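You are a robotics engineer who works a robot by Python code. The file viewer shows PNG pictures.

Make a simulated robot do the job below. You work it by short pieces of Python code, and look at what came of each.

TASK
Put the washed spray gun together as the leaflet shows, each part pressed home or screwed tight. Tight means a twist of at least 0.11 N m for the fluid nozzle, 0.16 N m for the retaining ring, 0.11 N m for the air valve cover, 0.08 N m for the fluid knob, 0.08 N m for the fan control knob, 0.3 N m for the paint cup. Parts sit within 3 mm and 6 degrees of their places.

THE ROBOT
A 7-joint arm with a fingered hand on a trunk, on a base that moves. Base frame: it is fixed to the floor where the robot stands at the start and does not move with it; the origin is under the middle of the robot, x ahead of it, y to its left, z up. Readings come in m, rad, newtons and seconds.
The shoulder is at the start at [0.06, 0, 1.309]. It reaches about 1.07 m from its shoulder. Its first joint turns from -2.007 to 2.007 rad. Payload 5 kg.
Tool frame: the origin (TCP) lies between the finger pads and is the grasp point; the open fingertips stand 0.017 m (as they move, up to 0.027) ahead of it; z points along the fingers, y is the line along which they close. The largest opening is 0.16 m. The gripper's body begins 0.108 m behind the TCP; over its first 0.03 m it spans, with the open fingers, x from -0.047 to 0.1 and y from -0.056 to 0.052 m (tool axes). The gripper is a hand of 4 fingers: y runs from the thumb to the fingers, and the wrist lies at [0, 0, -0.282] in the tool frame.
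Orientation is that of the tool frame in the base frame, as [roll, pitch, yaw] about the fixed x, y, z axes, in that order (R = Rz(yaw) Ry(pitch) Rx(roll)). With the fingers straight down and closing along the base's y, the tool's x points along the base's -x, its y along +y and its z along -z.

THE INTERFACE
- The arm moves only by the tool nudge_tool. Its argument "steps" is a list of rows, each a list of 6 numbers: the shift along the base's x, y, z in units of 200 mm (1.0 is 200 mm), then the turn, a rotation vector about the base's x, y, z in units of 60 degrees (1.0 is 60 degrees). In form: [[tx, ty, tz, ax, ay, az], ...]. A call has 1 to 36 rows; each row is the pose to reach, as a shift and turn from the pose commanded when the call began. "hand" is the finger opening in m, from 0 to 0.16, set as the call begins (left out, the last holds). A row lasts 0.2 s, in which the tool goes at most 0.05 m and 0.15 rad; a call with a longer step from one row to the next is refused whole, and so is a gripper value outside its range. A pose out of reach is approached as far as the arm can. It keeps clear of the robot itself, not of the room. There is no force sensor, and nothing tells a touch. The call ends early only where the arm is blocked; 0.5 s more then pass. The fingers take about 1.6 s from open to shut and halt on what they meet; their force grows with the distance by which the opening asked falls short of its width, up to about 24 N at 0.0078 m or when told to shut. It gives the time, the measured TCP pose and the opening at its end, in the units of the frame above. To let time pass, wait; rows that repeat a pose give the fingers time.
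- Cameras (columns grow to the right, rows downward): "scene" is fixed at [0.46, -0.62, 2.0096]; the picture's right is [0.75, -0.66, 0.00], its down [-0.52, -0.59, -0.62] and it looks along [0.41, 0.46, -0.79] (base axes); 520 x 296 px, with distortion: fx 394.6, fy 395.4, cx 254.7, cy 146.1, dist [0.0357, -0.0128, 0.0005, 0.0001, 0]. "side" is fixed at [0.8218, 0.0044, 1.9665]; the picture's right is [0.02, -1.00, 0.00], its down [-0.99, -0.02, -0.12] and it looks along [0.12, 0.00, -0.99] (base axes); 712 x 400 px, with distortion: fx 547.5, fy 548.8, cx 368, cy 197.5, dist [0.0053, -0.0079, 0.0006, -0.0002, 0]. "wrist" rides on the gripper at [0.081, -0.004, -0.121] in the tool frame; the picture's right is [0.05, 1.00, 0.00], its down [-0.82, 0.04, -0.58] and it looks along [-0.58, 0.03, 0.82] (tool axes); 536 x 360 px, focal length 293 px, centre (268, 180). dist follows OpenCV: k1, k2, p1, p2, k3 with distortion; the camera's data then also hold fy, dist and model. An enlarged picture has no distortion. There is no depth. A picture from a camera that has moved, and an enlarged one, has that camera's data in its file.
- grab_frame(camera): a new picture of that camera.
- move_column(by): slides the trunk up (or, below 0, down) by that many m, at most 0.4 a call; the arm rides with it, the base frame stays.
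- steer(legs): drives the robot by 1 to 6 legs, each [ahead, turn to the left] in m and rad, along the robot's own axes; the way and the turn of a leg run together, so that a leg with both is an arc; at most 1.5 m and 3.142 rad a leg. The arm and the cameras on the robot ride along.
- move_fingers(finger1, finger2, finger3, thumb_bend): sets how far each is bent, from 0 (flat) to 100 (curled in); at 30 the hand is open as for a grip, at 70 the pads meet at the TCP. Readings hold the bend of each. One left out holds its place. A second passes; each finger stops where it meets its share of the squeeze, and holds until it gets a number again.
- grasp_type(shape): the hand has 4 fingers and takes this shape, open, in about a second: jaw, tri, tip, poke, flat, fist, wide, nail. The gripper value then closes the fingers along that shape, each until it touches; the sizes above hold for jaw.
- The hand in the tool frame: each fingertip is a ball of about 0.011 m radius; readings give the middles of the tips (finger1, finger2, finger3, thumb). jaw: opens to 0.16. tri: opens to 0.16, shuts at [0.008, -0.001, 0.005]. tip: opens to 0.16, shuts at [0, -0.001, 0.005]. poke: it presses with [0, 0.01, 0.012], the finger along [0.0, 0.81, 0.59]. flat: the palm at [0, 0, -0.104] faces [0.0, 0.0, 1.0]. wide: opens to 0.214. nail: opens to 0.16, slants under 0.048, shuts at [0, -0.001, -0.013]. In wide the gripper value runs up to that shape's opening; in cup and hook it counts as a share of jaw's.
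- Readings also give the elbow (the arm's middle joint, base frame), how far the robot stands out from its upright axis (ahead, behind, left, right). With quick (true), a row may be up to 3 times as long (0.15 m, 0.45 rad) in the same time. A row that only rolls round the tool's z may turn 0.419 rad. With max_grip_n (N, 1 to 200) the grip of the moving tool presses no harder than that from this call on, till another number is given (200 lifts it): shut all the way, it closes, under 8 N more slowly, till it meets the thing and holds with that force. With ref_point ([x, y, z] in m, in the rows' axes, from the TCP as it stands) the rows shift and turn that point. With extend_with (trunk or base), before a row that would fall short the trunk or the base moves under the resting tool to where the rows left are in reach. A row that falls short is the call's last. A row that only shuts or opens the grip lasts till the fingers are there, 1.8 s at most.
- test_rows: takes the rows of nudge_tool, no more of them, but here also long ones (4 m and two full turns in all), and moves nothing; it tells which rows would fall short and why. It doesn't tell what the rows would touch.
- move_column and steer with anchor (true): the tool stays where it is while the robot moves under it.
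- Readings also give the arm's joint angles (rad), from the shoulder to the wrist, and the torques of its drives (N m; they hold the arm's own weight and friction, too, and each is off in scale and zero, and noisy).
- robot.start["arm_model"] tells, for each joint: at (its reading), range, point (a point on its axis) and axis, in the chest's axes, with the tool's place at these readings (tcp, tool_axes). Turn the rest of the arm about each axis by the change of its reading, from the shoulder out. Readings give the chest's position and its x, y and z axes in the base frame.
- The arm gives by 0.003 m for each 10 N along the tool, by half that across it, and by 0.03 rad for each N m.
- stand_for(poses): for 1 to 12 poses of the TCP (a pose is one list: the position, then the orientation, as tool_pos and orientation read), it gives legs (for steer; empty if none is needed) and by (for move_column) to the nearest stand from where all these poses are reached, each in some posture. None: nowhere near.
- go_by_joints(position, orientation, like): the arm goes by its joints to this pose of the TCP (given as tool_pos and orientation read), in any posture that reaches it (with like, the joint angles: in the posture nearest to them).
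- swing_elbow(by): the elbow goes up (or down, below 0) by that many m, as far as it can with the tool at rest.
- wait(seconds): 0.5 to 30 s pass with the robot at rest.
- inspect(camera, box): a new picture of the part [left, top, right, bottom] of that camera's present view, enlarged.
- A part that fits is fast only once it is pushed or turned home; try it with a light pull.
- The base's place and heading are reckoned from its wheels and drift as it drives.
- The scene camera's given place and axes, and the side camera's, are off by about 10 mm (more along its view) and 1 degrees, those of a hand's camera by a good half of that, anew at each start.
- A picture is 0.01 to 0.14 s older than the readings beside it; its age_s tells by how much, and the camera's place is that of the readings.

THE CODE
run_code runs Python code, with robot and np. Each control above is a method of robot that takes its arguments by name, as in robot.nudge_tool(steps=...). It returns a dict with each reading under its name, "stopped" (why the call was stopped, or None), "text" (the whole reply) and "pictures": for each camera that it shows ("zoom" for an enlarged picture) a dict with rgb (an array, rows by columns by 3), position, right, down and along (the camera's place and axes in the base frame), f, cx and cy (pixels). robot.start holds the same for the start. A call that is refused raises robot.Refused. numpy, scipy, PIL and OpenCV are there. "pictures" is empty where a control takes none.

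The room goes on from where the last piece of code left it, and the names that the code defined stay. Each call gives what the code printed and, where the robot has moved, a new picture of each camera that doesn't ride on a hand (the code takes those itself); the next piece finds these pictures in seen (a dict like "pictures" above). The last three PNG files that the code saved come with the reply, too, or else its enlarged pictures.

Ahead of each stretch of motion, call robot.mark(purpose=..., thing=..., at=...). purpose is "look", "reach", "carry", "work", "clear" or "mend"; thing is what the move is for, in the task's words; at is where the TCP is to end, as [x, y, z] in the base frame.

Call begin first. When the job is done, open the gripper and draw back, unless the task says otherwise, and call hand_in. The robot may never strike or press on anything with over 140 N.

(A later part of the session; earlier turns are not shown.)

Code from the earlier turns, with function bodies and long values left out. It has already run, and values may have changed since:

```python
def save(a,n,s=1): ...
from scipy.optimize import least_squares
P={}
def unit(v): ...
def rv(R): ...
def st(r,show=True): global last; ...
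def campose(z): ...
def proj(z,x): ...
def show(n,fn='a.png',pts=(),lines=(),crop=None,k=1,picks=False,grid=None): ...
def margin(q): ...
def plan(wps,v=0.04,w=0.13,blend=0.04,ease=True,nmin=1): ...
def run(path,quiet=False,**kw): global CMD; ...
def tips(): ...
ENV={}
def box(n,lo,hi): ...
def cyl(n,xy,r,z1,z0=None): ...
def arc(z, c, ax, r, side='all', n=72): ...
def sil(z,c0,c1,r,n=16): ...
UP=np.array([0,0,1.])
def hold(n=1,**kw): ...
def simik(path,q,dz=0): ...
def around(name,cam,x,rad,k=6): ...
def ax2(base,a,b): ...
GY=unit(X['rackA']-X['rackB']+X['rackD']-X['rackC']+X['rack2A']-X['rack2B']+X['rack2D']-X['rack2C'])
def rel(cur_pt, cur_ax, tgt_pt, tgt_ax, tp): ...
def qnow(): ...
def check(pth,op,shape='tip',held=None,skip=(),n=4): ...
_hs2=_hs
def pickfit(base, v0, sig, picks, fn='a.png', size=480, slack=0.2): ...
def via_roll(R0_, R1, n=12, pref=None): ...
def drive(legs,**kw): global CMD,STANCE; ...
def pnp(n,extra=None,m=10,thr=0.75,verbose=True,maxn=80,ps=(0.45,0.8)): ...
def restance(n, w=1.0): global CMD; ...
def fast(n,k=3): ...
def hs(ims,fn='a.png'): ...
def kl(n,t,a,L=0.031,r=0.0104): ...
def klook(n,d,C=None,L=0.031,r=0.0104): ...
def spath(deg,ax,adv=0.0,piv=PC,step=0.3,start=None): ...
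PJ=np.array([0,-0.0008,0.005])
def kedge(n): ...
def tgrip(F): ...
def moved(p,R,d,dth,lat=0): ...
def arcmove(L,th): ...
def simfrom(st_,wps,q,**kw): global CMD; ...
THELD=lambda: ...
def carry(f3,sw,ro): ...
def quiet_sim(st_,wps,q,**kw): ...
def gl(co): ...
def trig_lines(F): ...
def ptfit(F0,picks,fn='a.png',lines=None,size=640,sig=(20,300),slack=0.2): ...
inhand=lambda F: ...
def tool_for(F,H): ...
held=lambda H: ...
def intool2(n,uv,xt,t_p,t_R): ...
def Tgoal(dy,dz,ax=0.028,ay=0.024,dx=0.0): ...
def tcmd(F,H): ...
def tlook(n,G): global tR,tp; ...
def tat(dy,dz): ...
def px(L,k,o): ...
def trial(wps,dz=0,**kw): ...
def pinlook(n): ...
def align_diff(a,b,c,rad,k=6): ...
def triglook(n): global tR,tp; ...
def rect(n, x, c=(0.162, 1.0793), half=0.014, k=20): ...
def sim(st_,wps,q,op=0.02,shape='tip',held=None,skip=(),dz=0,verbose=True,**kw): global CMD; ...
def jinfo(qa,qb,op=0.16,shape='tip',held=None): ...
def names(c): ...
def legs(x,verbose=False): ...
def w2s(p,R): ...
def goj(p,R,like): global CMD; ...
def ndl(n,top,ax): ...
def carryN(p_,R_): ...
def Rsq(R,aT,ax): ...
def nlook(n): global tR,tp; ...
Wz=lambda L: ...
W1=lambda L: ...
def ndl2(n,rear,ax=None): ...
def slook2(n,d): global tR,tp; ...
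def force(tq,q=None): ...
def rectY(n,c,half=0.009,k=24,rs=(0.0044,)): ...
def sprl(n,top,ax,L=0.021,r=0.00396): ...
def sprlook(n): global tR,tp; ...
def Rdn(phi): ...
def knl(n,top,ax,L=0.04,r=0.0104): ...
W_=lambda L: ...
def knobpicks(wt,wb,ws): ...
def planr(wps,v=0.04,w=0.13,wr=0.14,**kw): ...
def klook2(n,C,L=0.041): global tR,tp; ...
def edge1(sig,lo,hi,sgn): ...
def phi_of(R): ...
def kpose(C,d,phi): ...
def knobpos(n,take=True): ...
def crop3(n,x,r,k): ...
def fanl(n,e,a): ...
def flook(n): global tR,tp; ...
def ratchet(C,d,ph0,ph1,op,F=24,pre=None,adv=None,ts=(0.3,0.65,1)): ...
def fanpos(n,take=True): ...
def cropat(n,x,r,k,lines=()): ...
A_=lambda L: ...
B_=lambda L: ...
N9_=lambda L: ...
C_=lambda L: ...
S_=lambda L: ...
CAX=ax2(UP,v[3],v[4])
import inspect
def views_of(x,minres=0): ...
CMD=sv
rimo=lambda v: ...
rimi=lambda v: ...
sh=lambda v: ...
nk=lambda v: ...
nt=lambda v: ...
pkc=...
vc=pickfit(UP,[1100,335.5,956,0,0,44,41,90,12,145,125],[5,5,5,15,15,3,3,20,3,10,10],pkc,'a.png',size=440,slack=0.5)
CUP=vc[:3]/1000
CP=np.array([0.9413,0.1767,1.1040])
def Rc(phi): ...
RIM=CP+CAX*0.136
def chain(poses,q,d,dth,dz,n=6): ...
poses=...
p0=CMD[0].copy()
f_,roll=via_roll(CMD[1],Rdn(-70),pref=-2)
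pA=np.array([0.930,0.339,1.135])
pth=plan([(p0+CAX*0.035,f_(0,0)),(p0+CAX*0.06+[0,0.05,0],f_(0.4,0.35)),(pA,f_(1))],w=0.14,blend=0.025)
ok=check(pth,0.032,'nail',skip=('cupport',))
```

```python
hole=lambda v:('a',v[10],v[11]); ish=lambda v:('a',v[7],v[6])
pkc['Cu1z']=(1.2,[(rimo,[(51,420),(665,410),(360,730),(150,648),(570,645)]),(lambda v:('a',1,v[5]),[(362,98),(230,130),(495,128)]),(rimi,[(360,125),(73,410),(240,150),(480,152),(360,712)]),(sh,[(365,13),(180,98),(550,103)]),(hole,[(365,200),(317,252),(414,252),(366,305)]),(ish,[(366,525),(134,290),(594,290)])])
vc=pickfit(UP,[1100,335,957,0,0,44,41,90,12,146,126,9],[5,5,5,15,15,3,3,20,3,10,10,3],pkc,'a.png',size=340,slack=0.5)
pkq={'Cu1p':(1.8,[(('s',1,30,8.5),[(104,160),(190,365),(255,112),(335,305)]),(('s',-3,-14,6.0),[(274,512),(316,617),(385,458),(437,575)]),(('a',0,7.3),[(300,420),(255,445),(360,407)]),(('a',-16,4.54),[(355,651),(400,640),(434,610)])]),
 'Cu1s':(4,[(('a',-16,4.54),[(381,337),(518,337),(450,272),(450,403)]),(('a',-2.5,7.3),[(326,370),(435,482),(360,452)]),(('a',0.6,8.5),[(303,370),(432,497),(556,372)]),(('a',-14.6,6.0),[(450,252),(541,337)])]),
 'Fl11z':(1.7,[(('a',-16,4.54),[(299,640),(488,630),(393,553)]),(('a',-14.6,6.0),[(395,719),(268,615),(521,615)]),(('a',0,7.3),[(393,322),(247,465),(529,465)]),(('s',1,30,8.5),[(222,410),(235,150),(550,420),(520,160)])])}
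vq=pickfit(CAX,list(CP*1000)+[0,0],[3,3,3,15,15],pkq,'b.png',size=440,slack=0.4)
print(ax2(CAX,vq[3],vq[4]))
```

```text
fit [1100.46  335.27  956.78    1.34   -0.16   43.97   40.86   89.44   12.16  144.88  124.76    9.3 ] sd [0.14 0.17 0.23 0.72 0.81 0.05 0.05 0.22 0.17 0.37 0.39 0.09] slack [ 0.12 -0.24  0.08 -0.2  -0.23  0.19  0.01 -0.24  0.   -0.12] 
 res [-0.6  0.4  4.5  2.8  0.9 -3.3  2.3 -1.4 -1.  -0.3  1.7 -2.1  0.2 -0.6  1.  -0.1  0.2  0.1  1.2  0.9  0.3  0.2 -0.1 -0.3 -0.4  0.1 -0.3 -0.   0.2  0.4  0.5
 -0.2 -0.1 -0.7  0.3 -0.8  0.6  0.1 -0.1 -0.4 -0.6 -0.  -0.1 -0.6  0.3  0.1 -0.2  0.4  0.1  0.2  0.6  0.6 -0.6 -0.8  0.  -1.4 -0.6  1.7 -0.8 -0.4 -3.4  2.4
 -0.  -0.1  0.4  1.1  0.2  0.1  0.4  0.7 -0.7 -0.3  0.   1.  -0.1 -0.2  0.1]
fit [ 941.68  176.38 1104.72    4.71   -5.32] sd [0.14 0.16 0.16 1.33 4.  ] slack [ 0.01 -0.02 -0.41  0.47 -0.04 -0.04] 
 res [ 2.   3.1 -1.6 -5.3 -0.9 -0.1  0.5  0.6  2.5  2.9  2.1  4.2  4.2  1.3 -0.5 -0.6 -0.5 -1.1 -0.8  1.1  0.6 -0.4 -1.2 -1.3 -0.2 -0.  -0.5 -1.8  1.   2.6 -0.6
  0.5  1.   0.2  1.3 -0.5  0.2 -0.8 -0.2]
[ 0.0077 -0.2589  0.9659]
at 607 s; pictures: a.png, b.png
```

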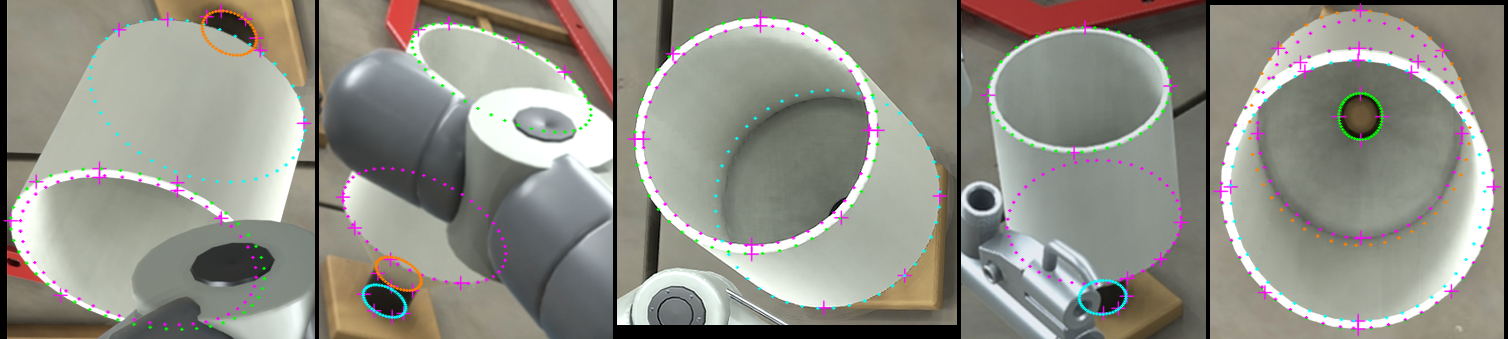

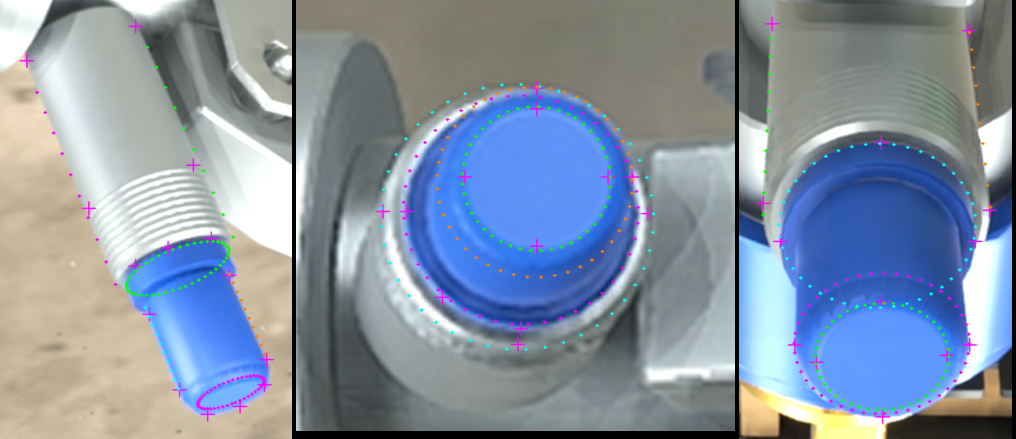

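```python
CAX=unit(np.array([0.002,-0.2588,0.9659])); CP=np.array([0.9415,0.1764,1.1044]); CUP=vc[:3]/1000; print(PJ)
RP=Rdn(-10); pP=CUP-UP*0.015-RP@np.array([0,-0.001,0])
f_,roll=via_roll(CMD[1],RP)
pth=plan([(pP+UP*0.05,f_(1)),(pP,RP)],v=0.03,w=0.14,blend=0.02)
if check(pth,0.125,'jaw'):
    run(pth,hand=0.125,max_grip_n=16); tips()
    fast('Cu2'); tp,tR=pnp('Cu2'); show('Cu2','a.png',k=0.7,lines=[arc('Cu2',CUP,UP,0.044,n=120),arc('Cu2',CUP-UP*0.0894,UP,0.041,n=120)])
    print('cup in tool',tR.T@(CUP-tp)*1000)
```

```text
[ 0.     -0.0008  0.005 ]
11 every row is in reach ik 0.0001 minmargin [1.36 1.02 2.33 1.1  2.62 1.66 1.89] qend [-0.43  0.98  0.01  1.45 -0.24  0.84  0.38]
   [('cup', 'thumb', 10, 18), ('leaflet', 'f3', 10, 68), ('aircap_in', 'thumb', 7, 110), ('ring_in', 'body', 10, 120)]
t 609.4 stop None pos [1.1032, 0.3281, 0.9401] dev mm [ 0.3 -0.9 -1.7] mrad [3.4 2.  1.6] open 0.1251 q [-0.424, 0.974, 0.014, 1.452, -0.232, 0.833, 0.375] cz 1.309
tips [[0.03, 0.0727, 0.0064], [-0.0007, 0.0729, 0.0071], [-0.0303, 0.0734, 0.0058], [-0.0004, -0.0747, 0.0037]] bend [39.0, 39.0, 39.0, 39.0] open 0.1251
Cu2 matches 80 vis-meas [-0.47  0.07  0.52 -1.54 -0.52 -1.43] vis-cmd [-0.78 -1.06 -0.78] [1.6 1.6 1.1]
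cup in tool [  1.1981  -0.4394 -15.7738]
at 609 s; pictures: scene, side, z.png, a.png
```

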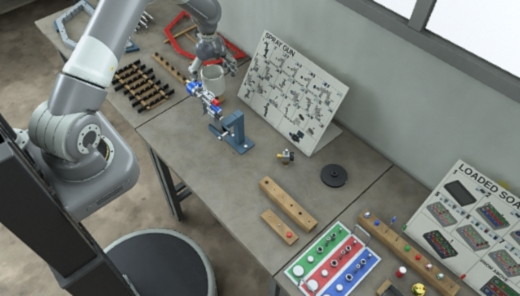

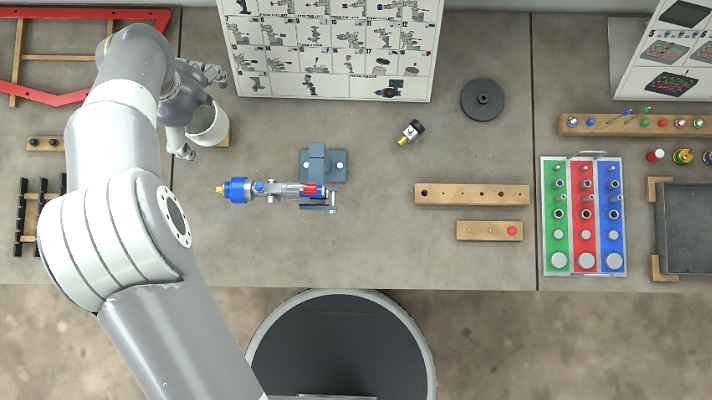

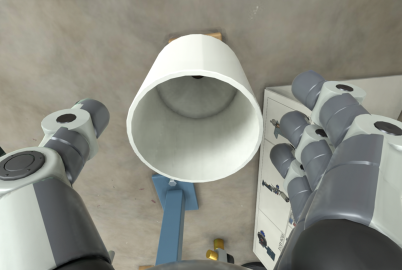

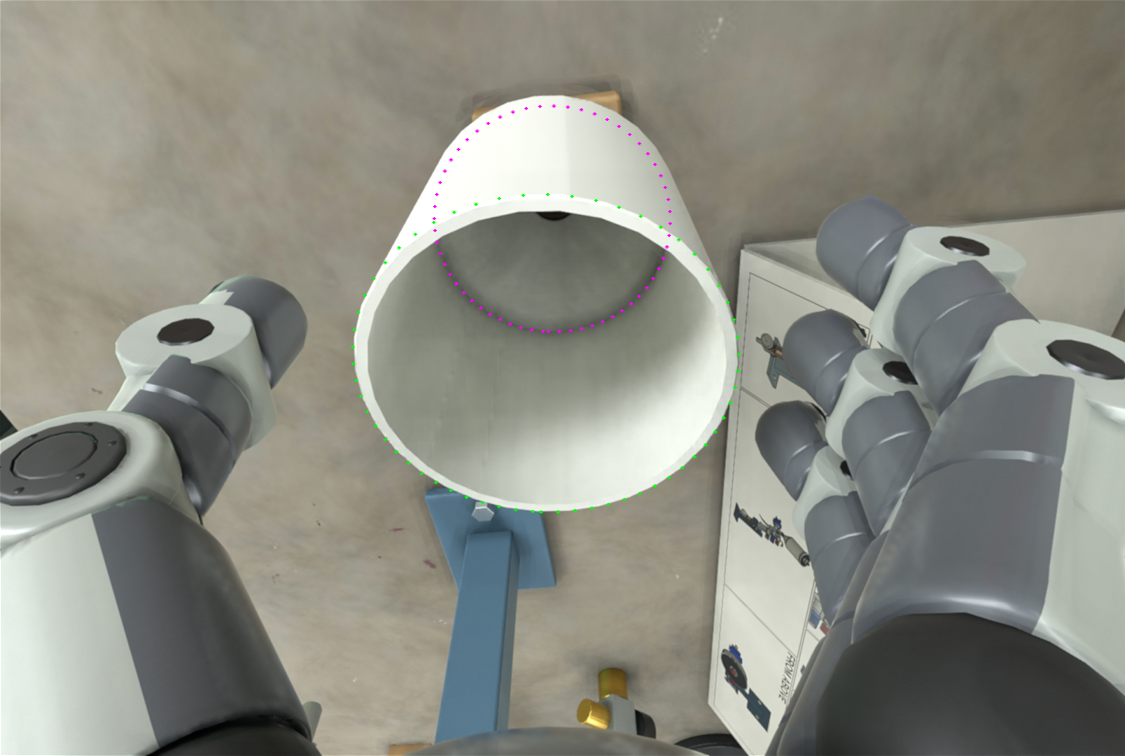

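```python
run([(CMD[0]+RP[:,0]*0.001,RP)],hand=0.095,quiet=True)
hold(1,hand=0.05,max_grip_n=16); tips()
fast('Cu3'); tp,tR=pnp('Cu3'); show('Cu3','a.png',k=0.7,lines=[arc('Cu3',CUP,UP,0.044,n=120),arc('Cu3',CUP-UP*0.0894,UP,0.041,n=120)])
print('cup in tool',tR.T@(CUP-tp)*1000)
```

```text
t 611.6 stop None pos [1.1036, 0.3303, 0.9404] dev mm [ 0.5  0.3 -1.4] mrad [3.4 2.  1.6] open 0.0751 q [-0.424, 0.977, 0.014, 1.445, -0.232, 0.838, 0.375] cz 1.309
tips [[0.0296, 0.0417, 0.0061], [-0.0006, 0.0526, 0.006], [-0.0301, 0.0426, 0.0057], [0.0001, -0.0521, 0.0039]] bend [54.0, 49.0, 54.0, 50.0] open 0.0751
Cu3 matches 80 vis-meas [-0.15 -0.49 -0.41 -0.2  -0.24 -1.35] vis-cmd [ 0.11 -0.43 -0.48] [1.9 0.8 1.2]
cup in tool [ -0.5698  -1.204  -15.4757]
at 612 s; pictures: scene, side, z.png, a.png
```

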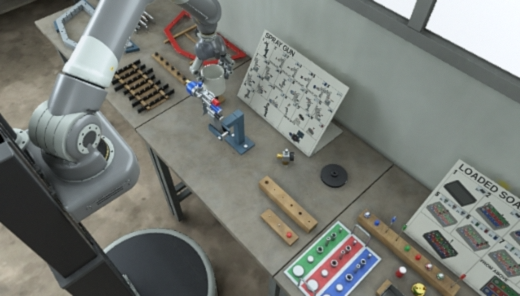

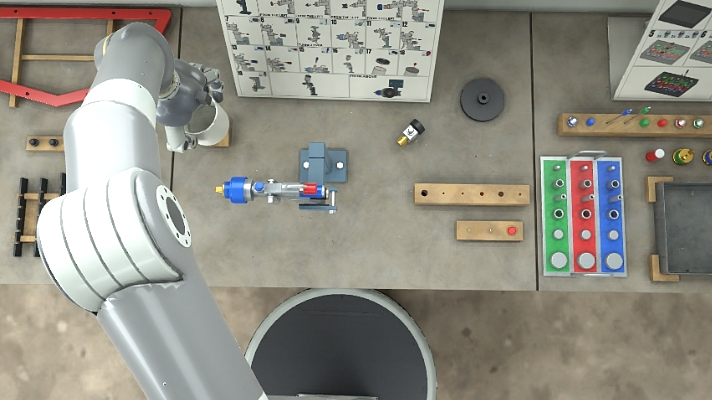

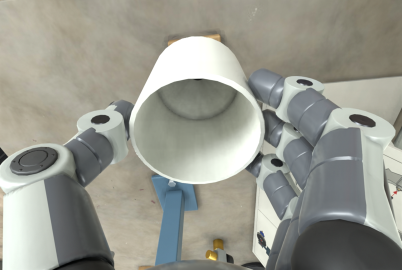

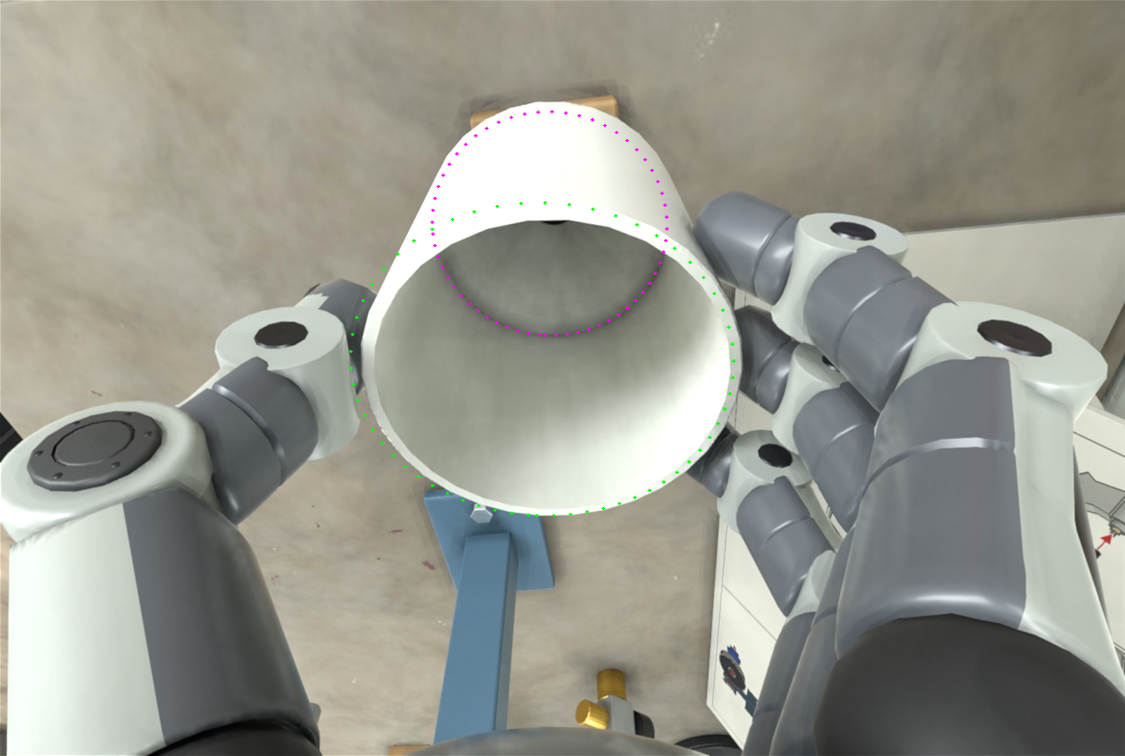

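```python
ENV.pop('cup'); box('cupblock',[1.068,0.303,0.79],[1.133,0.368,0.812]); cyl('peg',CUP,0.008,0.835)
robot.mark(purpose='carry',thing='paint cup',at=list(CP+CAX*0.12))
p0=CMD[0].copy()
run(plan([(p0+UP*0.045+RP[:,1]*0.0005,RP)],v=0.008)); tips()
fast('Cu4'); tp,tR=pnp('Cu4'); show('Cu4','a.png',k=1.5,crop=(450,100,1150,800),grid=50)
around('Cu4c','scene',CUP-UP*0.04,[0.07,0.1],6); show('Cu4c','b.png',k=2.6,grid=20)
```

```text
t 613.5 stop None pos [1.1032, 0.3304, 0.9867] dev mm [-0.4  0.5 -0.1] mrad [3.1 0.1 1.6] open 0.075 q [-0.428, 0.894, 0.01, 1.468, -0.248, 0.909, 0.353] cz 1.309
tips [[0.0296, 0.0417, 0.0061], [-0.0001, 0.052, 0.0066], [-0.0306, 0.0428, 0.0054], [0.0001, -0.0521, 0.0039]] bend [54.0, 49.0, 54.0, 50.0] open 0.075
Cu4 matches 80 vis-meas [-0.63 -0.01  0.01 -0.5  -0.56 -0.45] vis-cmd [-0.65 -0.21  0.56] [ 1.8 -0.2  1.2]
at 614 s; pictures: scene, side, z.png, a.png, b.png
```

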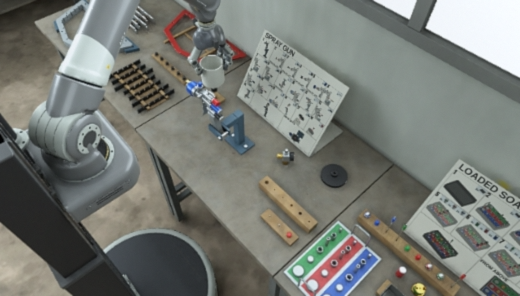

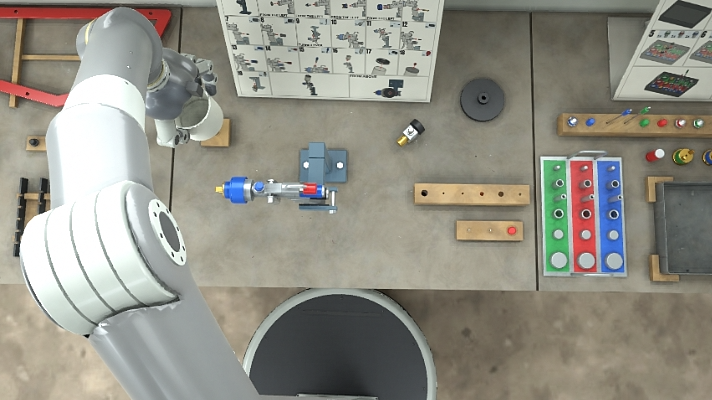

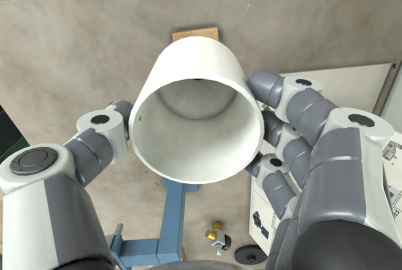

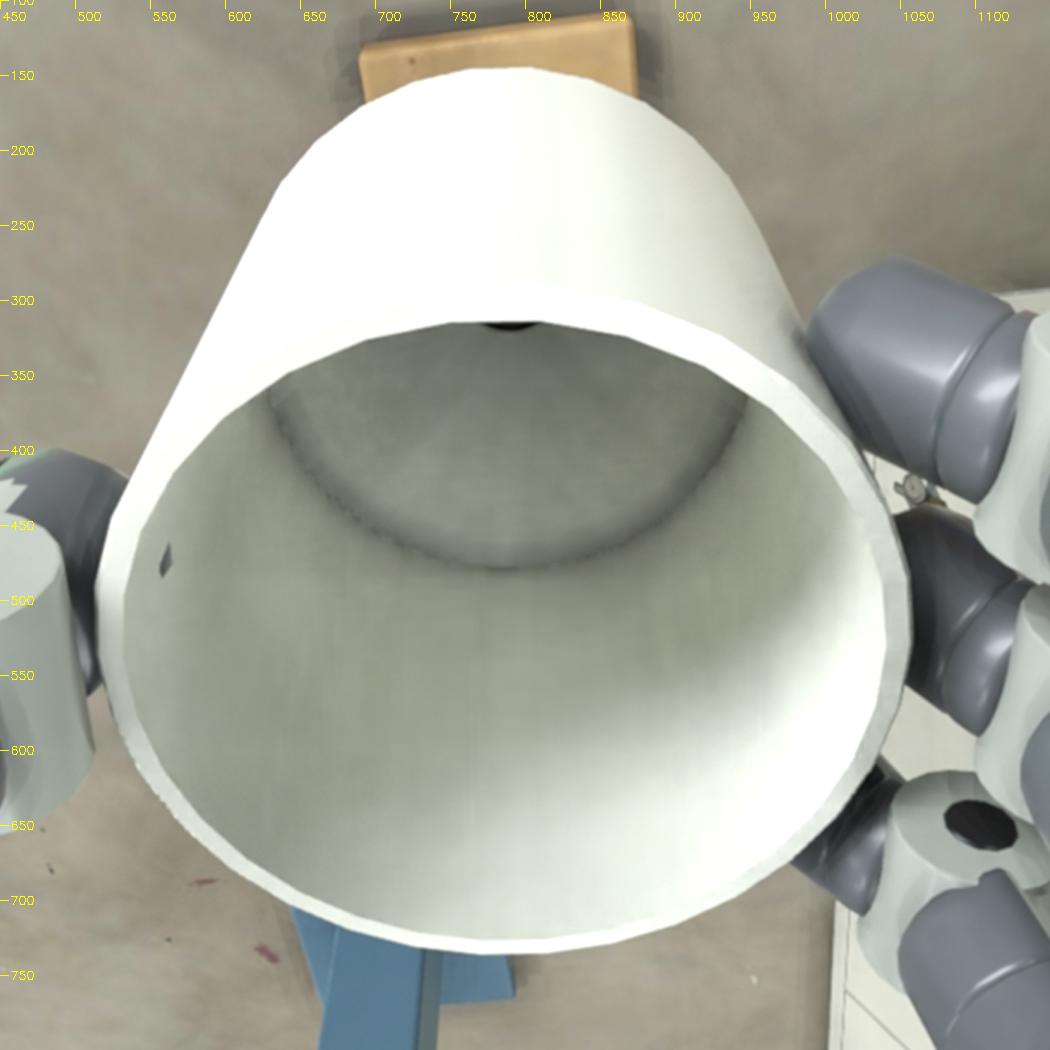

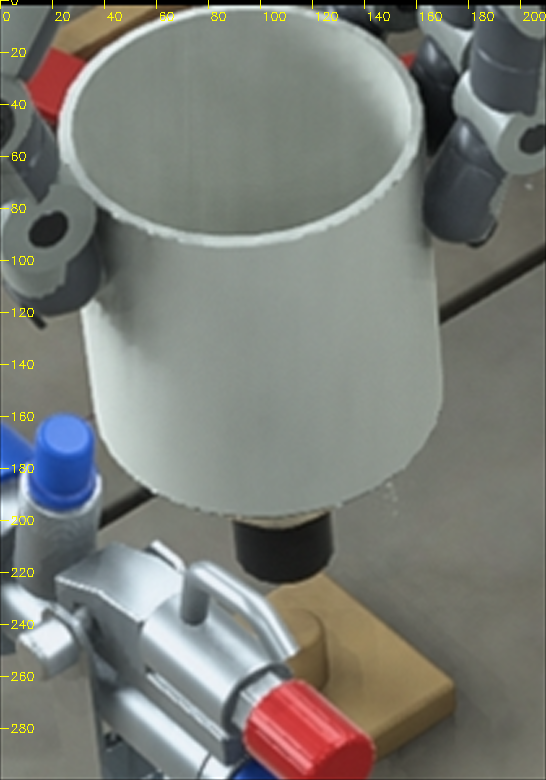

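```python
from scipy.ndimage import map_coordinates, gaussian_filter
def edgefit(views,c0,a0,shapes,sig=(3,3,3,30,30),srch=(10,5,3),fn='a.png',size=520,slack=0.2,thr=4,minfrac=0.0):
    # shapes {view:[(s_mm,r_mm,part,polarity,(lo,hi) deg or None)]}; part: 'near'/'far'/'all' by angle from the camera's side; polarity + = brighter outward
    v=np.r_[np.array(c0)*1000,0,0]; v0=v.copy(); G={n:gaussian_filter(P[n]['rgb'].astype(float).mean(2),1.0) for n in views}
    B={n:campose(n)[1][:,:2] for n in views}; v=np.r_[v,np.zeros(2*len(views))]
    def pts(v,n,sh,dr=0):
        i=views.index(n); a=ax2(a0,v[3],v[4]); c=(v[:3]+B[n]@v[5+2*i:7+2*i])/1000-a*sh[0]/1000
        u=campose(n)[0]-np.array(c0); u=unit(u-(u@a)*a); w=np.cross(a,u); th=np.radians(np.concatenate([np.arange(lo,hi+0.1,4) for lo,hi in sh[3]]))
        return proj(n,c+(np.outer(np.cos(th),u)+np.outer(np.sin(th),w))*(sh[1]+dr)/1000),proj(n,c+(np.outer(np.cos(th+0.01),u)+np.outer(np.sin(th+0.01),w))*(sh[1]+dr)/1000),proj(n,c)
    for S_ in srch:
        obs=[]
        for n in views:
            sc=P[n]['f']/np.linalg.norm(campose(n)[0]-c0)/1000/6.0
            for sh in shapes[n]:
                uv,uv2,cc=pts(v,n,sh); t=uv2-uv; nn=np.c_[t[:,1],-t[:,0]]; nn/=np.linalg.norm(nn,axis=1)[:,None]; nn*=np.sign(((uv-cc)*nn).sum(1))[:,None]
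                L=max(2.5,S_*sc); ts=np.arange(-L,L+.01,0.25); q=uv[:,None]+nn[:,None]*ts[None,:,None]
                I=map_coordinates(G[n],[q[...,1]-0.5,q[...,0]-0.5],order=1,mode='nearest'); g=np.gradient(I,0.25,axis=1); g=g*sh[2] if sh[2] else abs(g)
                j=g.argmax(1); ok=(g.max(1)>thr)&(j>0)&(j<len(ts)-1)&(uv[:,0]>3)&(uv[:,1]>3)&(uv[:,0]<G[n].shape[1]-3)&(uv[:,1]<G[n].shape[0]-3)
                obs.append((n,sh,q[np.arange(len(j)),j],nn,ok))
        def f(v):
            o=[((pts(v,n,sh)[0]-q)*nn).sum(1)[ok] for n,sh,q,nn,ok in obs]
            sl=np.concatenate([[slack*(0.3 if P[n]['cam']=='wrist' else 1 if P[n]['cam']=='side' else 1.5)]*2 for n in views])
            return np.r_[np.concatenate(o)/1.0,(v[:5]-v0)/sig,v[5:]/sl]
        s=least_squares(f,v,loss='soft_l1',f_scale=0.8); v=s.x
    print('edge fit',v[:5].round(2),'sd',np.sqrt(np.diag(np.linalg.pinv(s.jac.T@s.jac)))[:5].round(2),'slack',v[5:].round(2))
    print('  ',[(n,sh[0],sh[1],int(ok.sum()),round(float(np.median(((q-pts(v,n,sh)[0])*nn).sum(1)[ok])),1) if ok.any() else None) for n,sh,q,nn,ok in obs])
    if fn:
        ims=[]
        for n in views:
            L=[np.repeat(q[ok],2,0) for m,sh,q,nn,ok in obs if m==n and ok.sum()>6]; uv=np.vstack(L); lo=uv.min(0)-25; hi=uv.max(0)+25
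            ims.append(show(n,None,lines=L,crop=(int(lo[0]),int(lo[1]),int(hi[0]),int(hi[1])),k=min(5,size/max(hi-lo))))
        hs(ims,fn)
    return v[:3]/1000,ax2(a0,v[3],v[4])
CW=[(0,40.9,1,[(-75,75)]),(0,40.9,1,[(105,255)]),(0,43.9,-1,[(140,220)]),(89.5,43.9,-1,[(-60,60)]),(124.8,9.3,1,[(150,210)])]
CS=[(0,40.9,1,[(-80,80)]),(0,43.9,-1,[(-70,70)]),(89.5,43.9,-1,[(20,70),(-70,-20)]),(145,12.15,1,[(-70,70)])]
c0=tp+tR@np.array([-0.5,1.0,-15.5])/1000
cc,ca=edgefit(['Cu4'],c0,-tR[:,2],{'Cu4':CW}); print(tR.T@(cc-tp)*1000,tR.T@ca,tR.T@(cc-ca*0.145-tp)*1000)
cc,ca=edgefit(['Cu4','Cu4c'],cc,ca,{'Cu4':CW,'Cu4c':CS},fn='a.png'); print(tR.T@(cc-tp)*1000,tR.T@ca,tR.T@(cc-ca*0.145-tp)*1000)
# the same fit on the standing cup, as a check
c2,a2=edgefit(['Cu2'],CUP,UP,{'Cu2':CW},fn=None); print((c2-CUP)*1000,a2,(c2-a2*0.145-CUP)*1000)
```

```text
edge fit [1102.01  335.01 1002.91    9.65   -1.67] sd [0.08 0.07 0.08 1.07 0.68] slack [-0.  0.]
   [('Cu4', 0, 40.9, 33, -0.3), ('Cu4', 0, 40.9, 24, 0.4), ('Cu4', 0, 43.9, 21, -0.8), ('Cu4', 89.5, 43.9, 31, 0.5), ('Cu4', 124.8, 9.3, 15, 2.3)]
[ -0.6501   0.663  -15.5629] [ 0.      0.0098 -1.    ] [ -0.6525  -0.757  129.4301]
edge fit [1102.    335.02 1002.95   -0.45    0.12] sd [0.07 0.07 0.08 0.86 0.62] slack [ 0.    0.   -0.29 -0.39]
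   [('Cu4', 0, 40.9, 33, -0.3), ('Cu4', 0, 40.9, 24, 0.2), ('Cu4', 0, 43.9, 21, -0.8), ('Cu4', 89.5, 43.9, 31, 0.5), ('Cu4', 124.8, 9.3, 14, 2.3), ('Cu4c', 0, 40.9, 39, -0.2), ('Cu4c', 0, 43.9, 36, 0.0), ('Cu4c', 89.5, 43.9, 26, 0.0), ('Cu4c', 145, 12.15, 36, 0.0)]
[ -0.6359   0.6572 -15.6021] [ 0.0001  0.0093 -1.    ] [ -0.6448  -0.6955 129.3916]
edge fit [1100.58  335.12  956.66    0.83   -1.33] sd [0.07 0.07 0.09 1.05 0.67] slack [0. 0.]
   [('Cu2', 0, 40.9, 34, -0.1), ('Cu2', 0, 40.9, 22, 0.4), ('Cu2', 0, 43.9, 21, -0.9), ('Cu2', 89.5, 43.9, 31, 0.4), ('Cu2', 124.8, 9.3, 16, 1.9)]
[ 0.1199 -0.1569 -0.1233] [ 0.0008 -0.0013  1.    ] [  -0.0002    0.0355 -145.1231]
at 614 s; pictures: a.png
```

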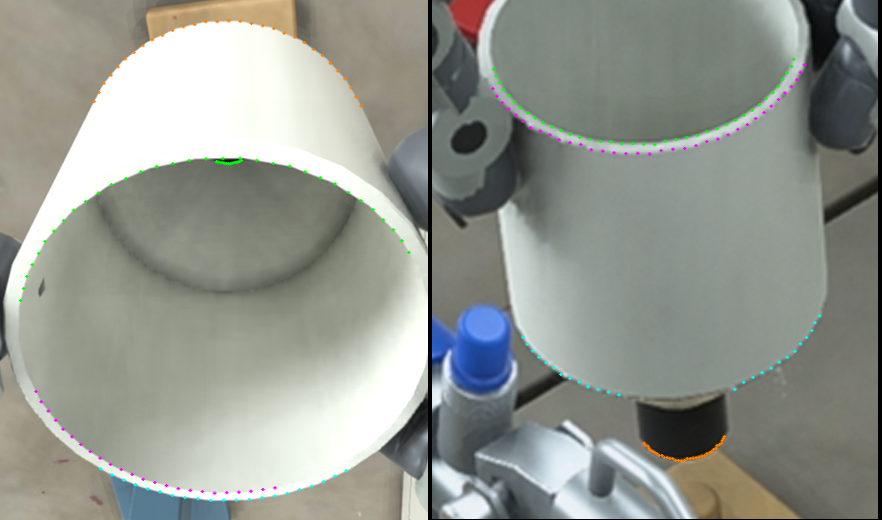

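```python
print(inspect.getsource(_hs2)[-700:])
cT=tR.T@(cc-tp); aT=-(tR.T@ca); nT=cT+aT*0.145
RH=Rsq(Rdn(115),aT,-CAX); pH=CP+CAX*0.024-RH@nT
f_,roll=via_roll(CMD[1],RH,pref=-2); print(np.degrees(roll))
pth=plan([([1.09,0.32,1.20],f_(0.3,0.45)),(pH+CAX*0.045+[0.04,0.04,0],f_(0.85,0.85)),(pH+CAX*0.02,RH),(pH,RH)],v=0.035,w=0.13,blend=0.035)
HC=[[0,0,0.0,0.047],[0,0,0.05,0.05],[0,0,0.1,0.025],[0,0,0.120,0.013]]
check(pth,0.088,'jaw',held=HC,skip=('peg','cupblock'))
```

```text
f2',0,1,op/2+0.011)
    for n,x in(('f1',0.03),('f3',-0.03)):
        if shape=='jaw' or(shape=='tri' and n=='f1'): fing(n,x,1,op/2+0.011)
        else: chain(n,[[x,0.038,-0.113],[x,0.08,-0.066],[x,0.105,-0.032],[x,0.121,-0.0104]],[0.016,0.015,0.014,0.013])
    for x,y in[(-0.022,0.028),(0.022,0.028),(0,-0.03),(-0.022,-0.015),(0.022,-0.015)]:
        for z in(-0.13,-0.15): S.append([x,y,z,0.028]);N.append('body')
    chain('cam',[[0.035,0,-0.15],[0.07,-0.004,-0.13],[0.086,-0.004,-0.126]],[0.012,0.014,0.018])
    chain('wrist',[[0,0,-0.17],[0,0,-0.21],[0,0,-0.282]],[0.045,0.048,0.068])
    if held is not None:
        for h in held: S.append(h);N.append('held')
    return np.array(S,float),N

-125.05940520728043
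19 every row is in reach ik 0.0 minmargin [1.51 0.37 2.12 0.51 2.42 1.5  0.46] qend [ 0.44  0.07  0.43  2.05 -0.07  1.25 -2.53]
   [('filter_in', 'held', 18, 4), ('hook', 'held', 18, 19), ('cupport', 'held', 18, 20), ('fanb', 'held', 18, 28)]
at 614 s; pictures: scene, side
```

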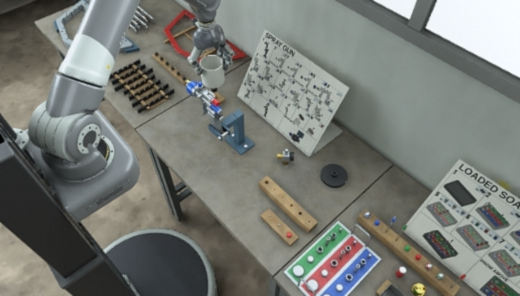

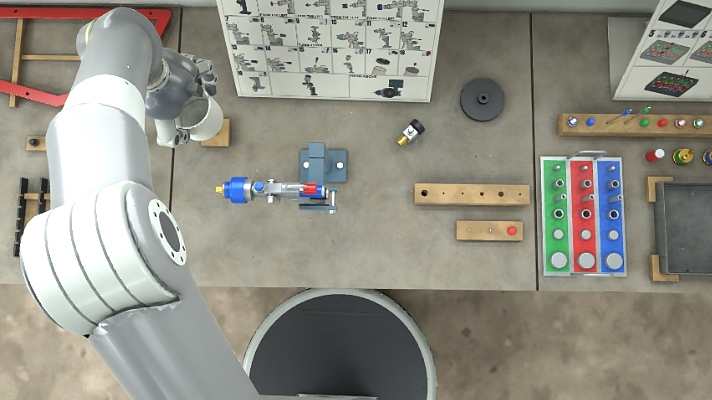

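```python
run(pth); tips()
fast('Cu5'); tp,tR=pnp('Cu5'); show('Cu5','a.png',k=0.7)
around('Cu5c','scene',CP+CAX*0.05,[0.09,0.11],6); show('Cu5c','b.png',k=2.2,grid=20)
cc,ca=edgefit(['Cu5'],tp+tR@cT,-tR@aT,{'Cu5':CW},fn='c.png'); print(tR.T@(cc-tp)*1000,tR.T@ca,tR.T@(cc-ca*0.145-tp)*1000)
def cuprep(cc,ca):
    d=(cc-ca*0.145-CP)*1000; print('neck above port',round(d@CAX,2),'lateral',(d-(d@CAX)*CAX).round(2),'tilt mrad',((ca-CAX)*1000).round(1))
cuprep(cc,ca)
```

```text
t 617.7 stop None pos [0.941, 0.1316, 1.2513] dev mm [-0.4  0.4 -1.1] mrad [-1.5 -0.9 -3.7] open 0.0746 q [0.415, 0.065, 0.401, 2.054, -0.068, 1.246, -2.527] cz 1.3088
tips [[0.0296, 0.0417, 0.0061], [-0.0001, 0.052, 0.0066], [-0.0306, 0.0428, 0.0054], [0.0001, -0.0521, 0.0039]] bend [54.0, 49.0, 54.0, 50.0] open 0.0746
Cu5 matches 36 vis-meas [-0.55 -0.5  -0.49 -1.    0.89  0.28] vis-cmd [-0.4  -0.97 -0.82] [-3.4 -0.1 -2.2]
edge fit [ 941.55  131.84 1266.77    0.52    0.01] sd [0.07 0.07 0.07 0.84 1.15] slack [0. 0.]
   [('Cu5', 0, 40.9, 35, -0.2), ('Cu5', 0, 40.9, 38, -0.0), ('Cu5', 0, 43.9, 20, -0.2), ('Cu5', 89.5, 43.9, 26, 0.6), ('Cu5', 124.8, 9.3, 12, 2.3)]
[ -0.7756   0.6803 -15.5144] [-0.0004  0.0091 -1.    ] [ -0.7155  -0.6422 129.4795]
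neck above port 23.37 lateral [-0.27 -1.46 -0.39] tilt mrad [-0.1  3.3  0.9]
at 618 s; pictures: scene, side, a.png, b.png, c.png
```

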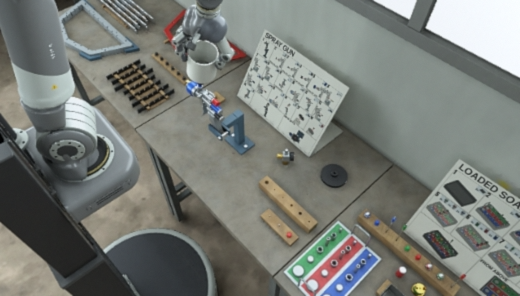

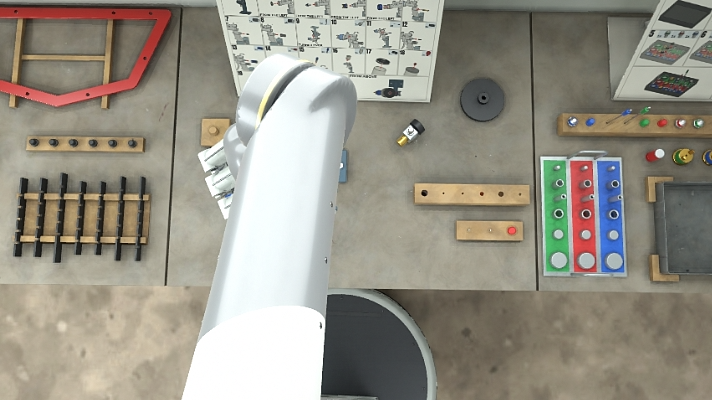

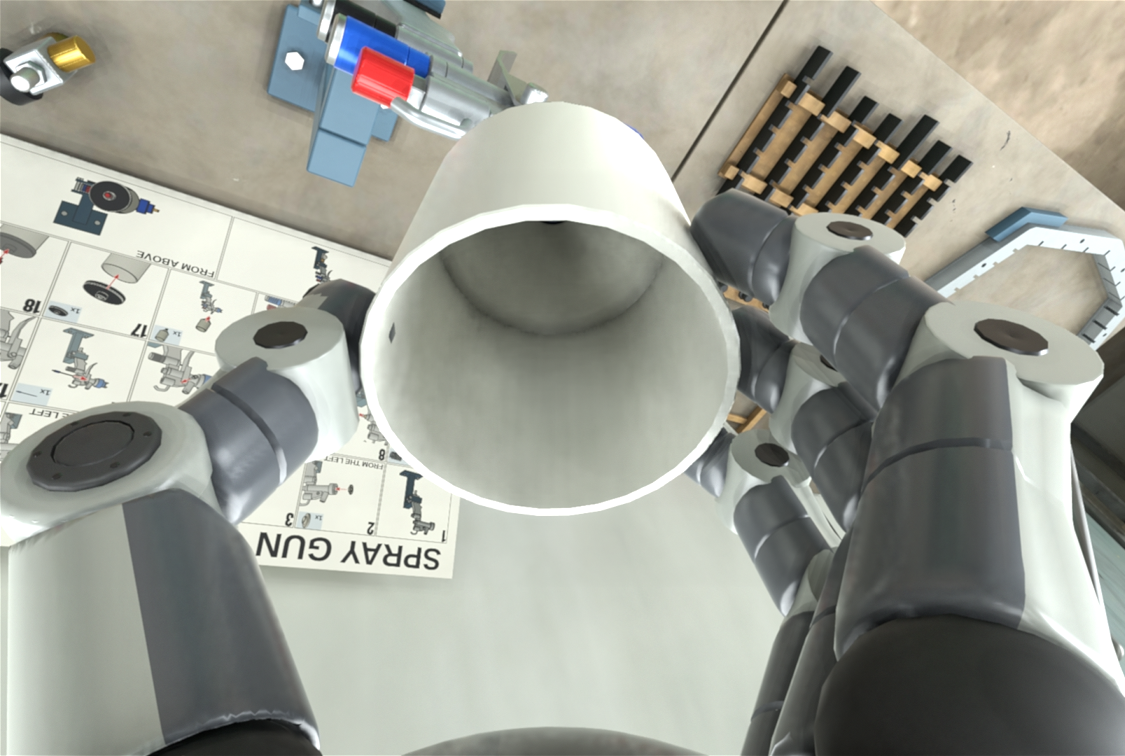

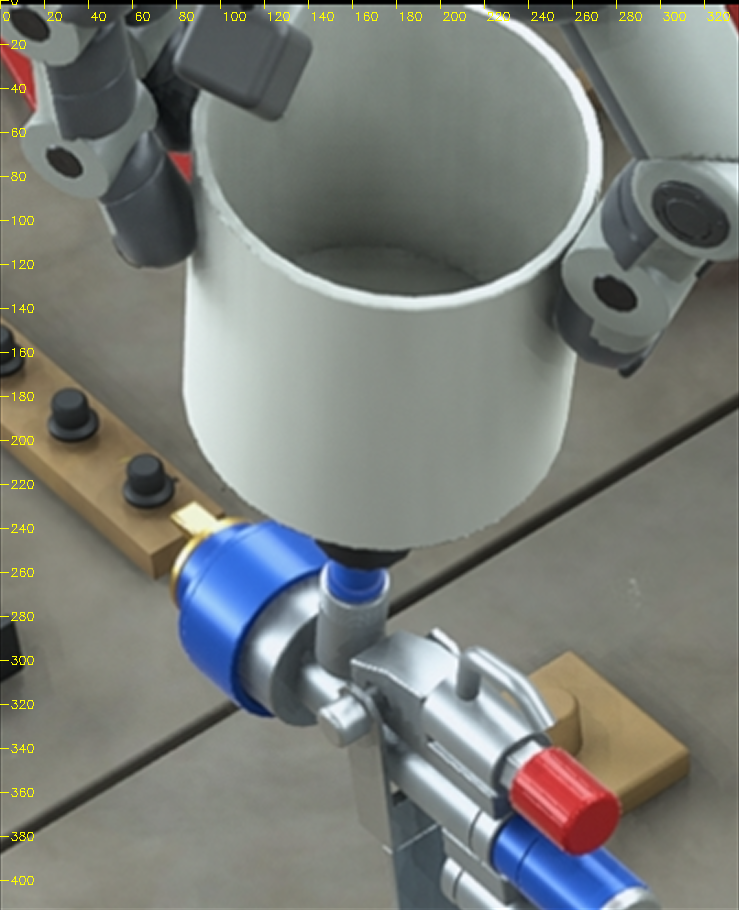

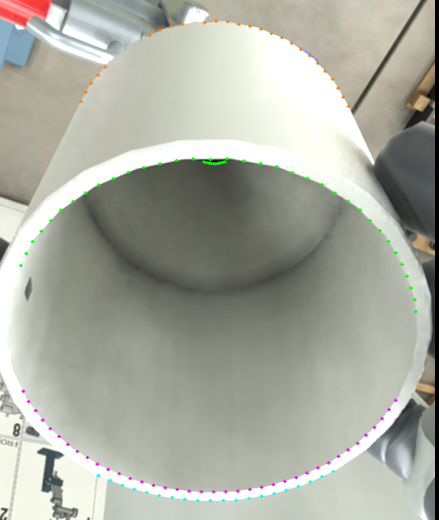

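```python
CS2=[(0,40.9,1,[(-70,80)]),(0,43.9,-1,[(-60,60)]),(89.5,43.9,0,[(20,75),(-75,-20)]),(145,12.15,1,[(-60,60)])]
cs,as_=edgefit(['Cu5c'],cc,ca,{'Cu5c':CS2},sig=(1,1,1,3,3),srch=(5,4,3),fn=None,slack=0.01); cuprep(cs,as_)
n='Cu5c'; nb=cc-ca*0.145
im1=cropat(n,CP+CAX*0.005,[35,40],10,lines=[arc(n,CP,CAX,0.0073,'near',n=60),arc(n,nb,ca,0.01215,'near',n=60)]+sil(n,CP-CAX*0.001,CP-CAX*0.022,0.0085,n=26))
n='Cu5'
im2=cropat(n,np.array([0.9415,0.105,1.075]),[130,100],4,lines=[arc(n,np.array([0.9416,0.0875,1.088]),GY,0.0085,n=60)]+sil(n,np.array([0.9416,0.089,1.088]),np.array([0.9416,0.108,1.088]),0.009,n=26)+sil(n,np.array([0.9416,0.08,1.060]),np.array([0.9416,0.105,1.060]),0.009,n=26))
hs([im1,im2],'a.png'); print(ENV['fan_in'],ENV['fluid_in'])
```

```text
edge fit [ 941.32  132.36 1266.92   -0.68    2.39] sd [0.43 0.68 0.72 1.16 1.17] slack [-0. -0.]
   [('Cu5c', 0, 40.9, 38, -0.0), ('Cu5c', 0, 43.9, 31, 0.0), ('Cu5c', 89.5, 43.9, 28, -0.0), ('Cu5c', 145, 12.15, 31, 0.0)]
neck above port 23.38 lateral [-0.4  -1.27 -0.34] tilt mrad [-0.8  5.6  1.5]
Cu5c origin [127. 217.]
Cu5 origin [442.  11.]
('c', array([0.9416, 0.0955, 1.088 ]), array([0.9415, 0.114 , 1.088 ]), 0.0092) ('c', array([0.9417, 0.086 , 1.06  ]), array([0.9416, 0.108 , 1.06  ]), 0.0106)
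at 618 s; pictures: a.png
```

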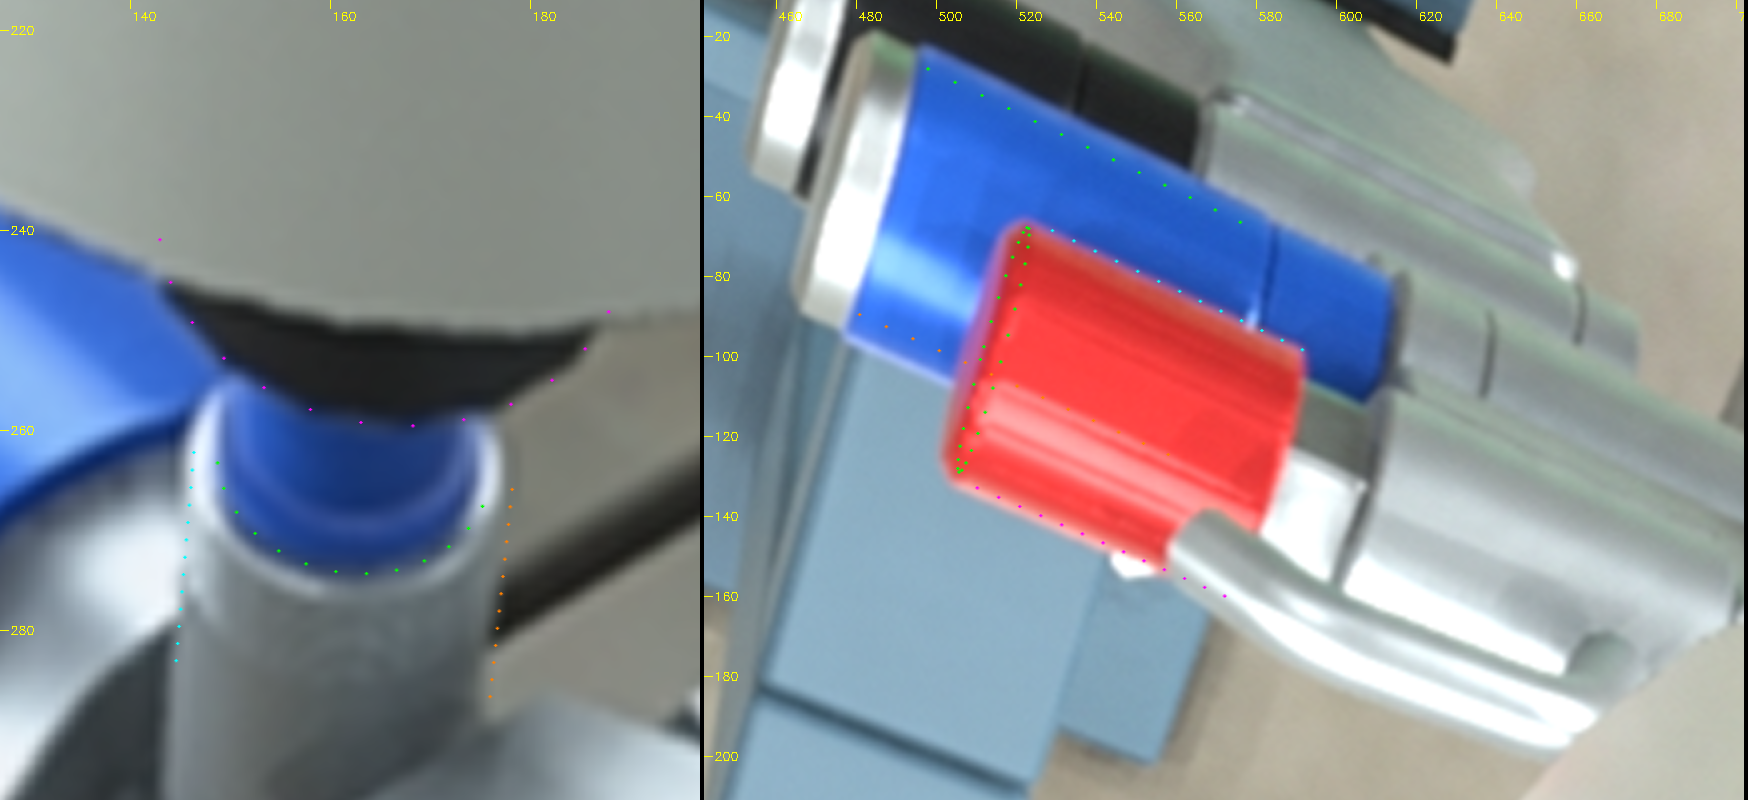

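```python
CPe=CP+np.array([-0.0002,0.0002,0])
pn,Rn=rel(cc-ca*0.145,ca,CPe+CAX*0.0045,CAX,tp)
print((pn-CMD[0])*1000,rv(Rn@CMD[1].T)*1000)
run(plan([(pn+CAX*0.014,Rn),(pn,Rn)],v=0.004,blend=0.002)); tq0=np.array(last['joint torques']); print(tq0)
def cuplook(n,sc=True):
    global tp,tR,cc,ca
    fast(n); tp,tR=pnp(n)
    cc,ca=edgefit([n],tp+tR@cT,-tR@aT,{n:CW},fn=None); print('in tool',(tR.T@(cc-tp)*1000).round(2),(tR.T@ca*1000).round(1)); cuprep(cc,ca)
    if sc:
        m=n+'c'; around(m,'scene',CP+CAX*0.05,[0.09,0.11],6)
        save(cropat(m,CP+CAX*0.003,[40,40],8,lines=[arc(m,cc-ca*0.145,ca,0.01215,'near',n=60)]+sil(m,CP-CAX*0.001,CP-CAX*0.022,0.0085,n=26)),'a.png')
cuplook('Cu6')
```

```text
[  0.0478   6.1194 -17.9507] [3.4028 0.1188 0.0248]
t 619.4 stop None pos [0.9424, 0.1364, 1.2339] dev mm [ 0.9 -0.9 -0.5] mrad [ 1.4 -0.3  2.9] open 0.0746 q [0.405, 0.093, 0.407, 2.075, -0.045, 1.19, -2.51] cz 1.3088
[  0.19 -14.02  -1.56 -10.99   0.5    0.16  -0.08]
Cu6 matches 41 vis-meas [-0.46 -0.13 -0.68 -0.15  0.85 -0.86] vis-cmd [ 0.48 -0.79 -0.53] [0.2 1.8 2.8]
edge fit [ 942.51  138.02 1249.1     1.2     0.08] sd [0.07 0.07 0.07 0.82 1.1 ] slack [0. 0.]
   [('Cu6', 0, 40.9, 34, -0.2), ('Cu6', 0, 40.9, 38, -0.1), ('Cu6', 0, 43.9, 19, -0.0), ('Cu6', 89.5, 43.9, 27, 0.5), ('Cu6', 124.8, 9.3, 12, 1.8)]
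in tool [ -0.77   0.67 -15.53] [   -1.1     8.9 -1000. ]
neck above port 4.71 lateral [0.17 0.87 0.23] tilt mrad [ 3.8 -3.4 -0.9]
Cu6c origin [122. 219.]
at 619 s; pictures: scene, side, z.png, a.png
```

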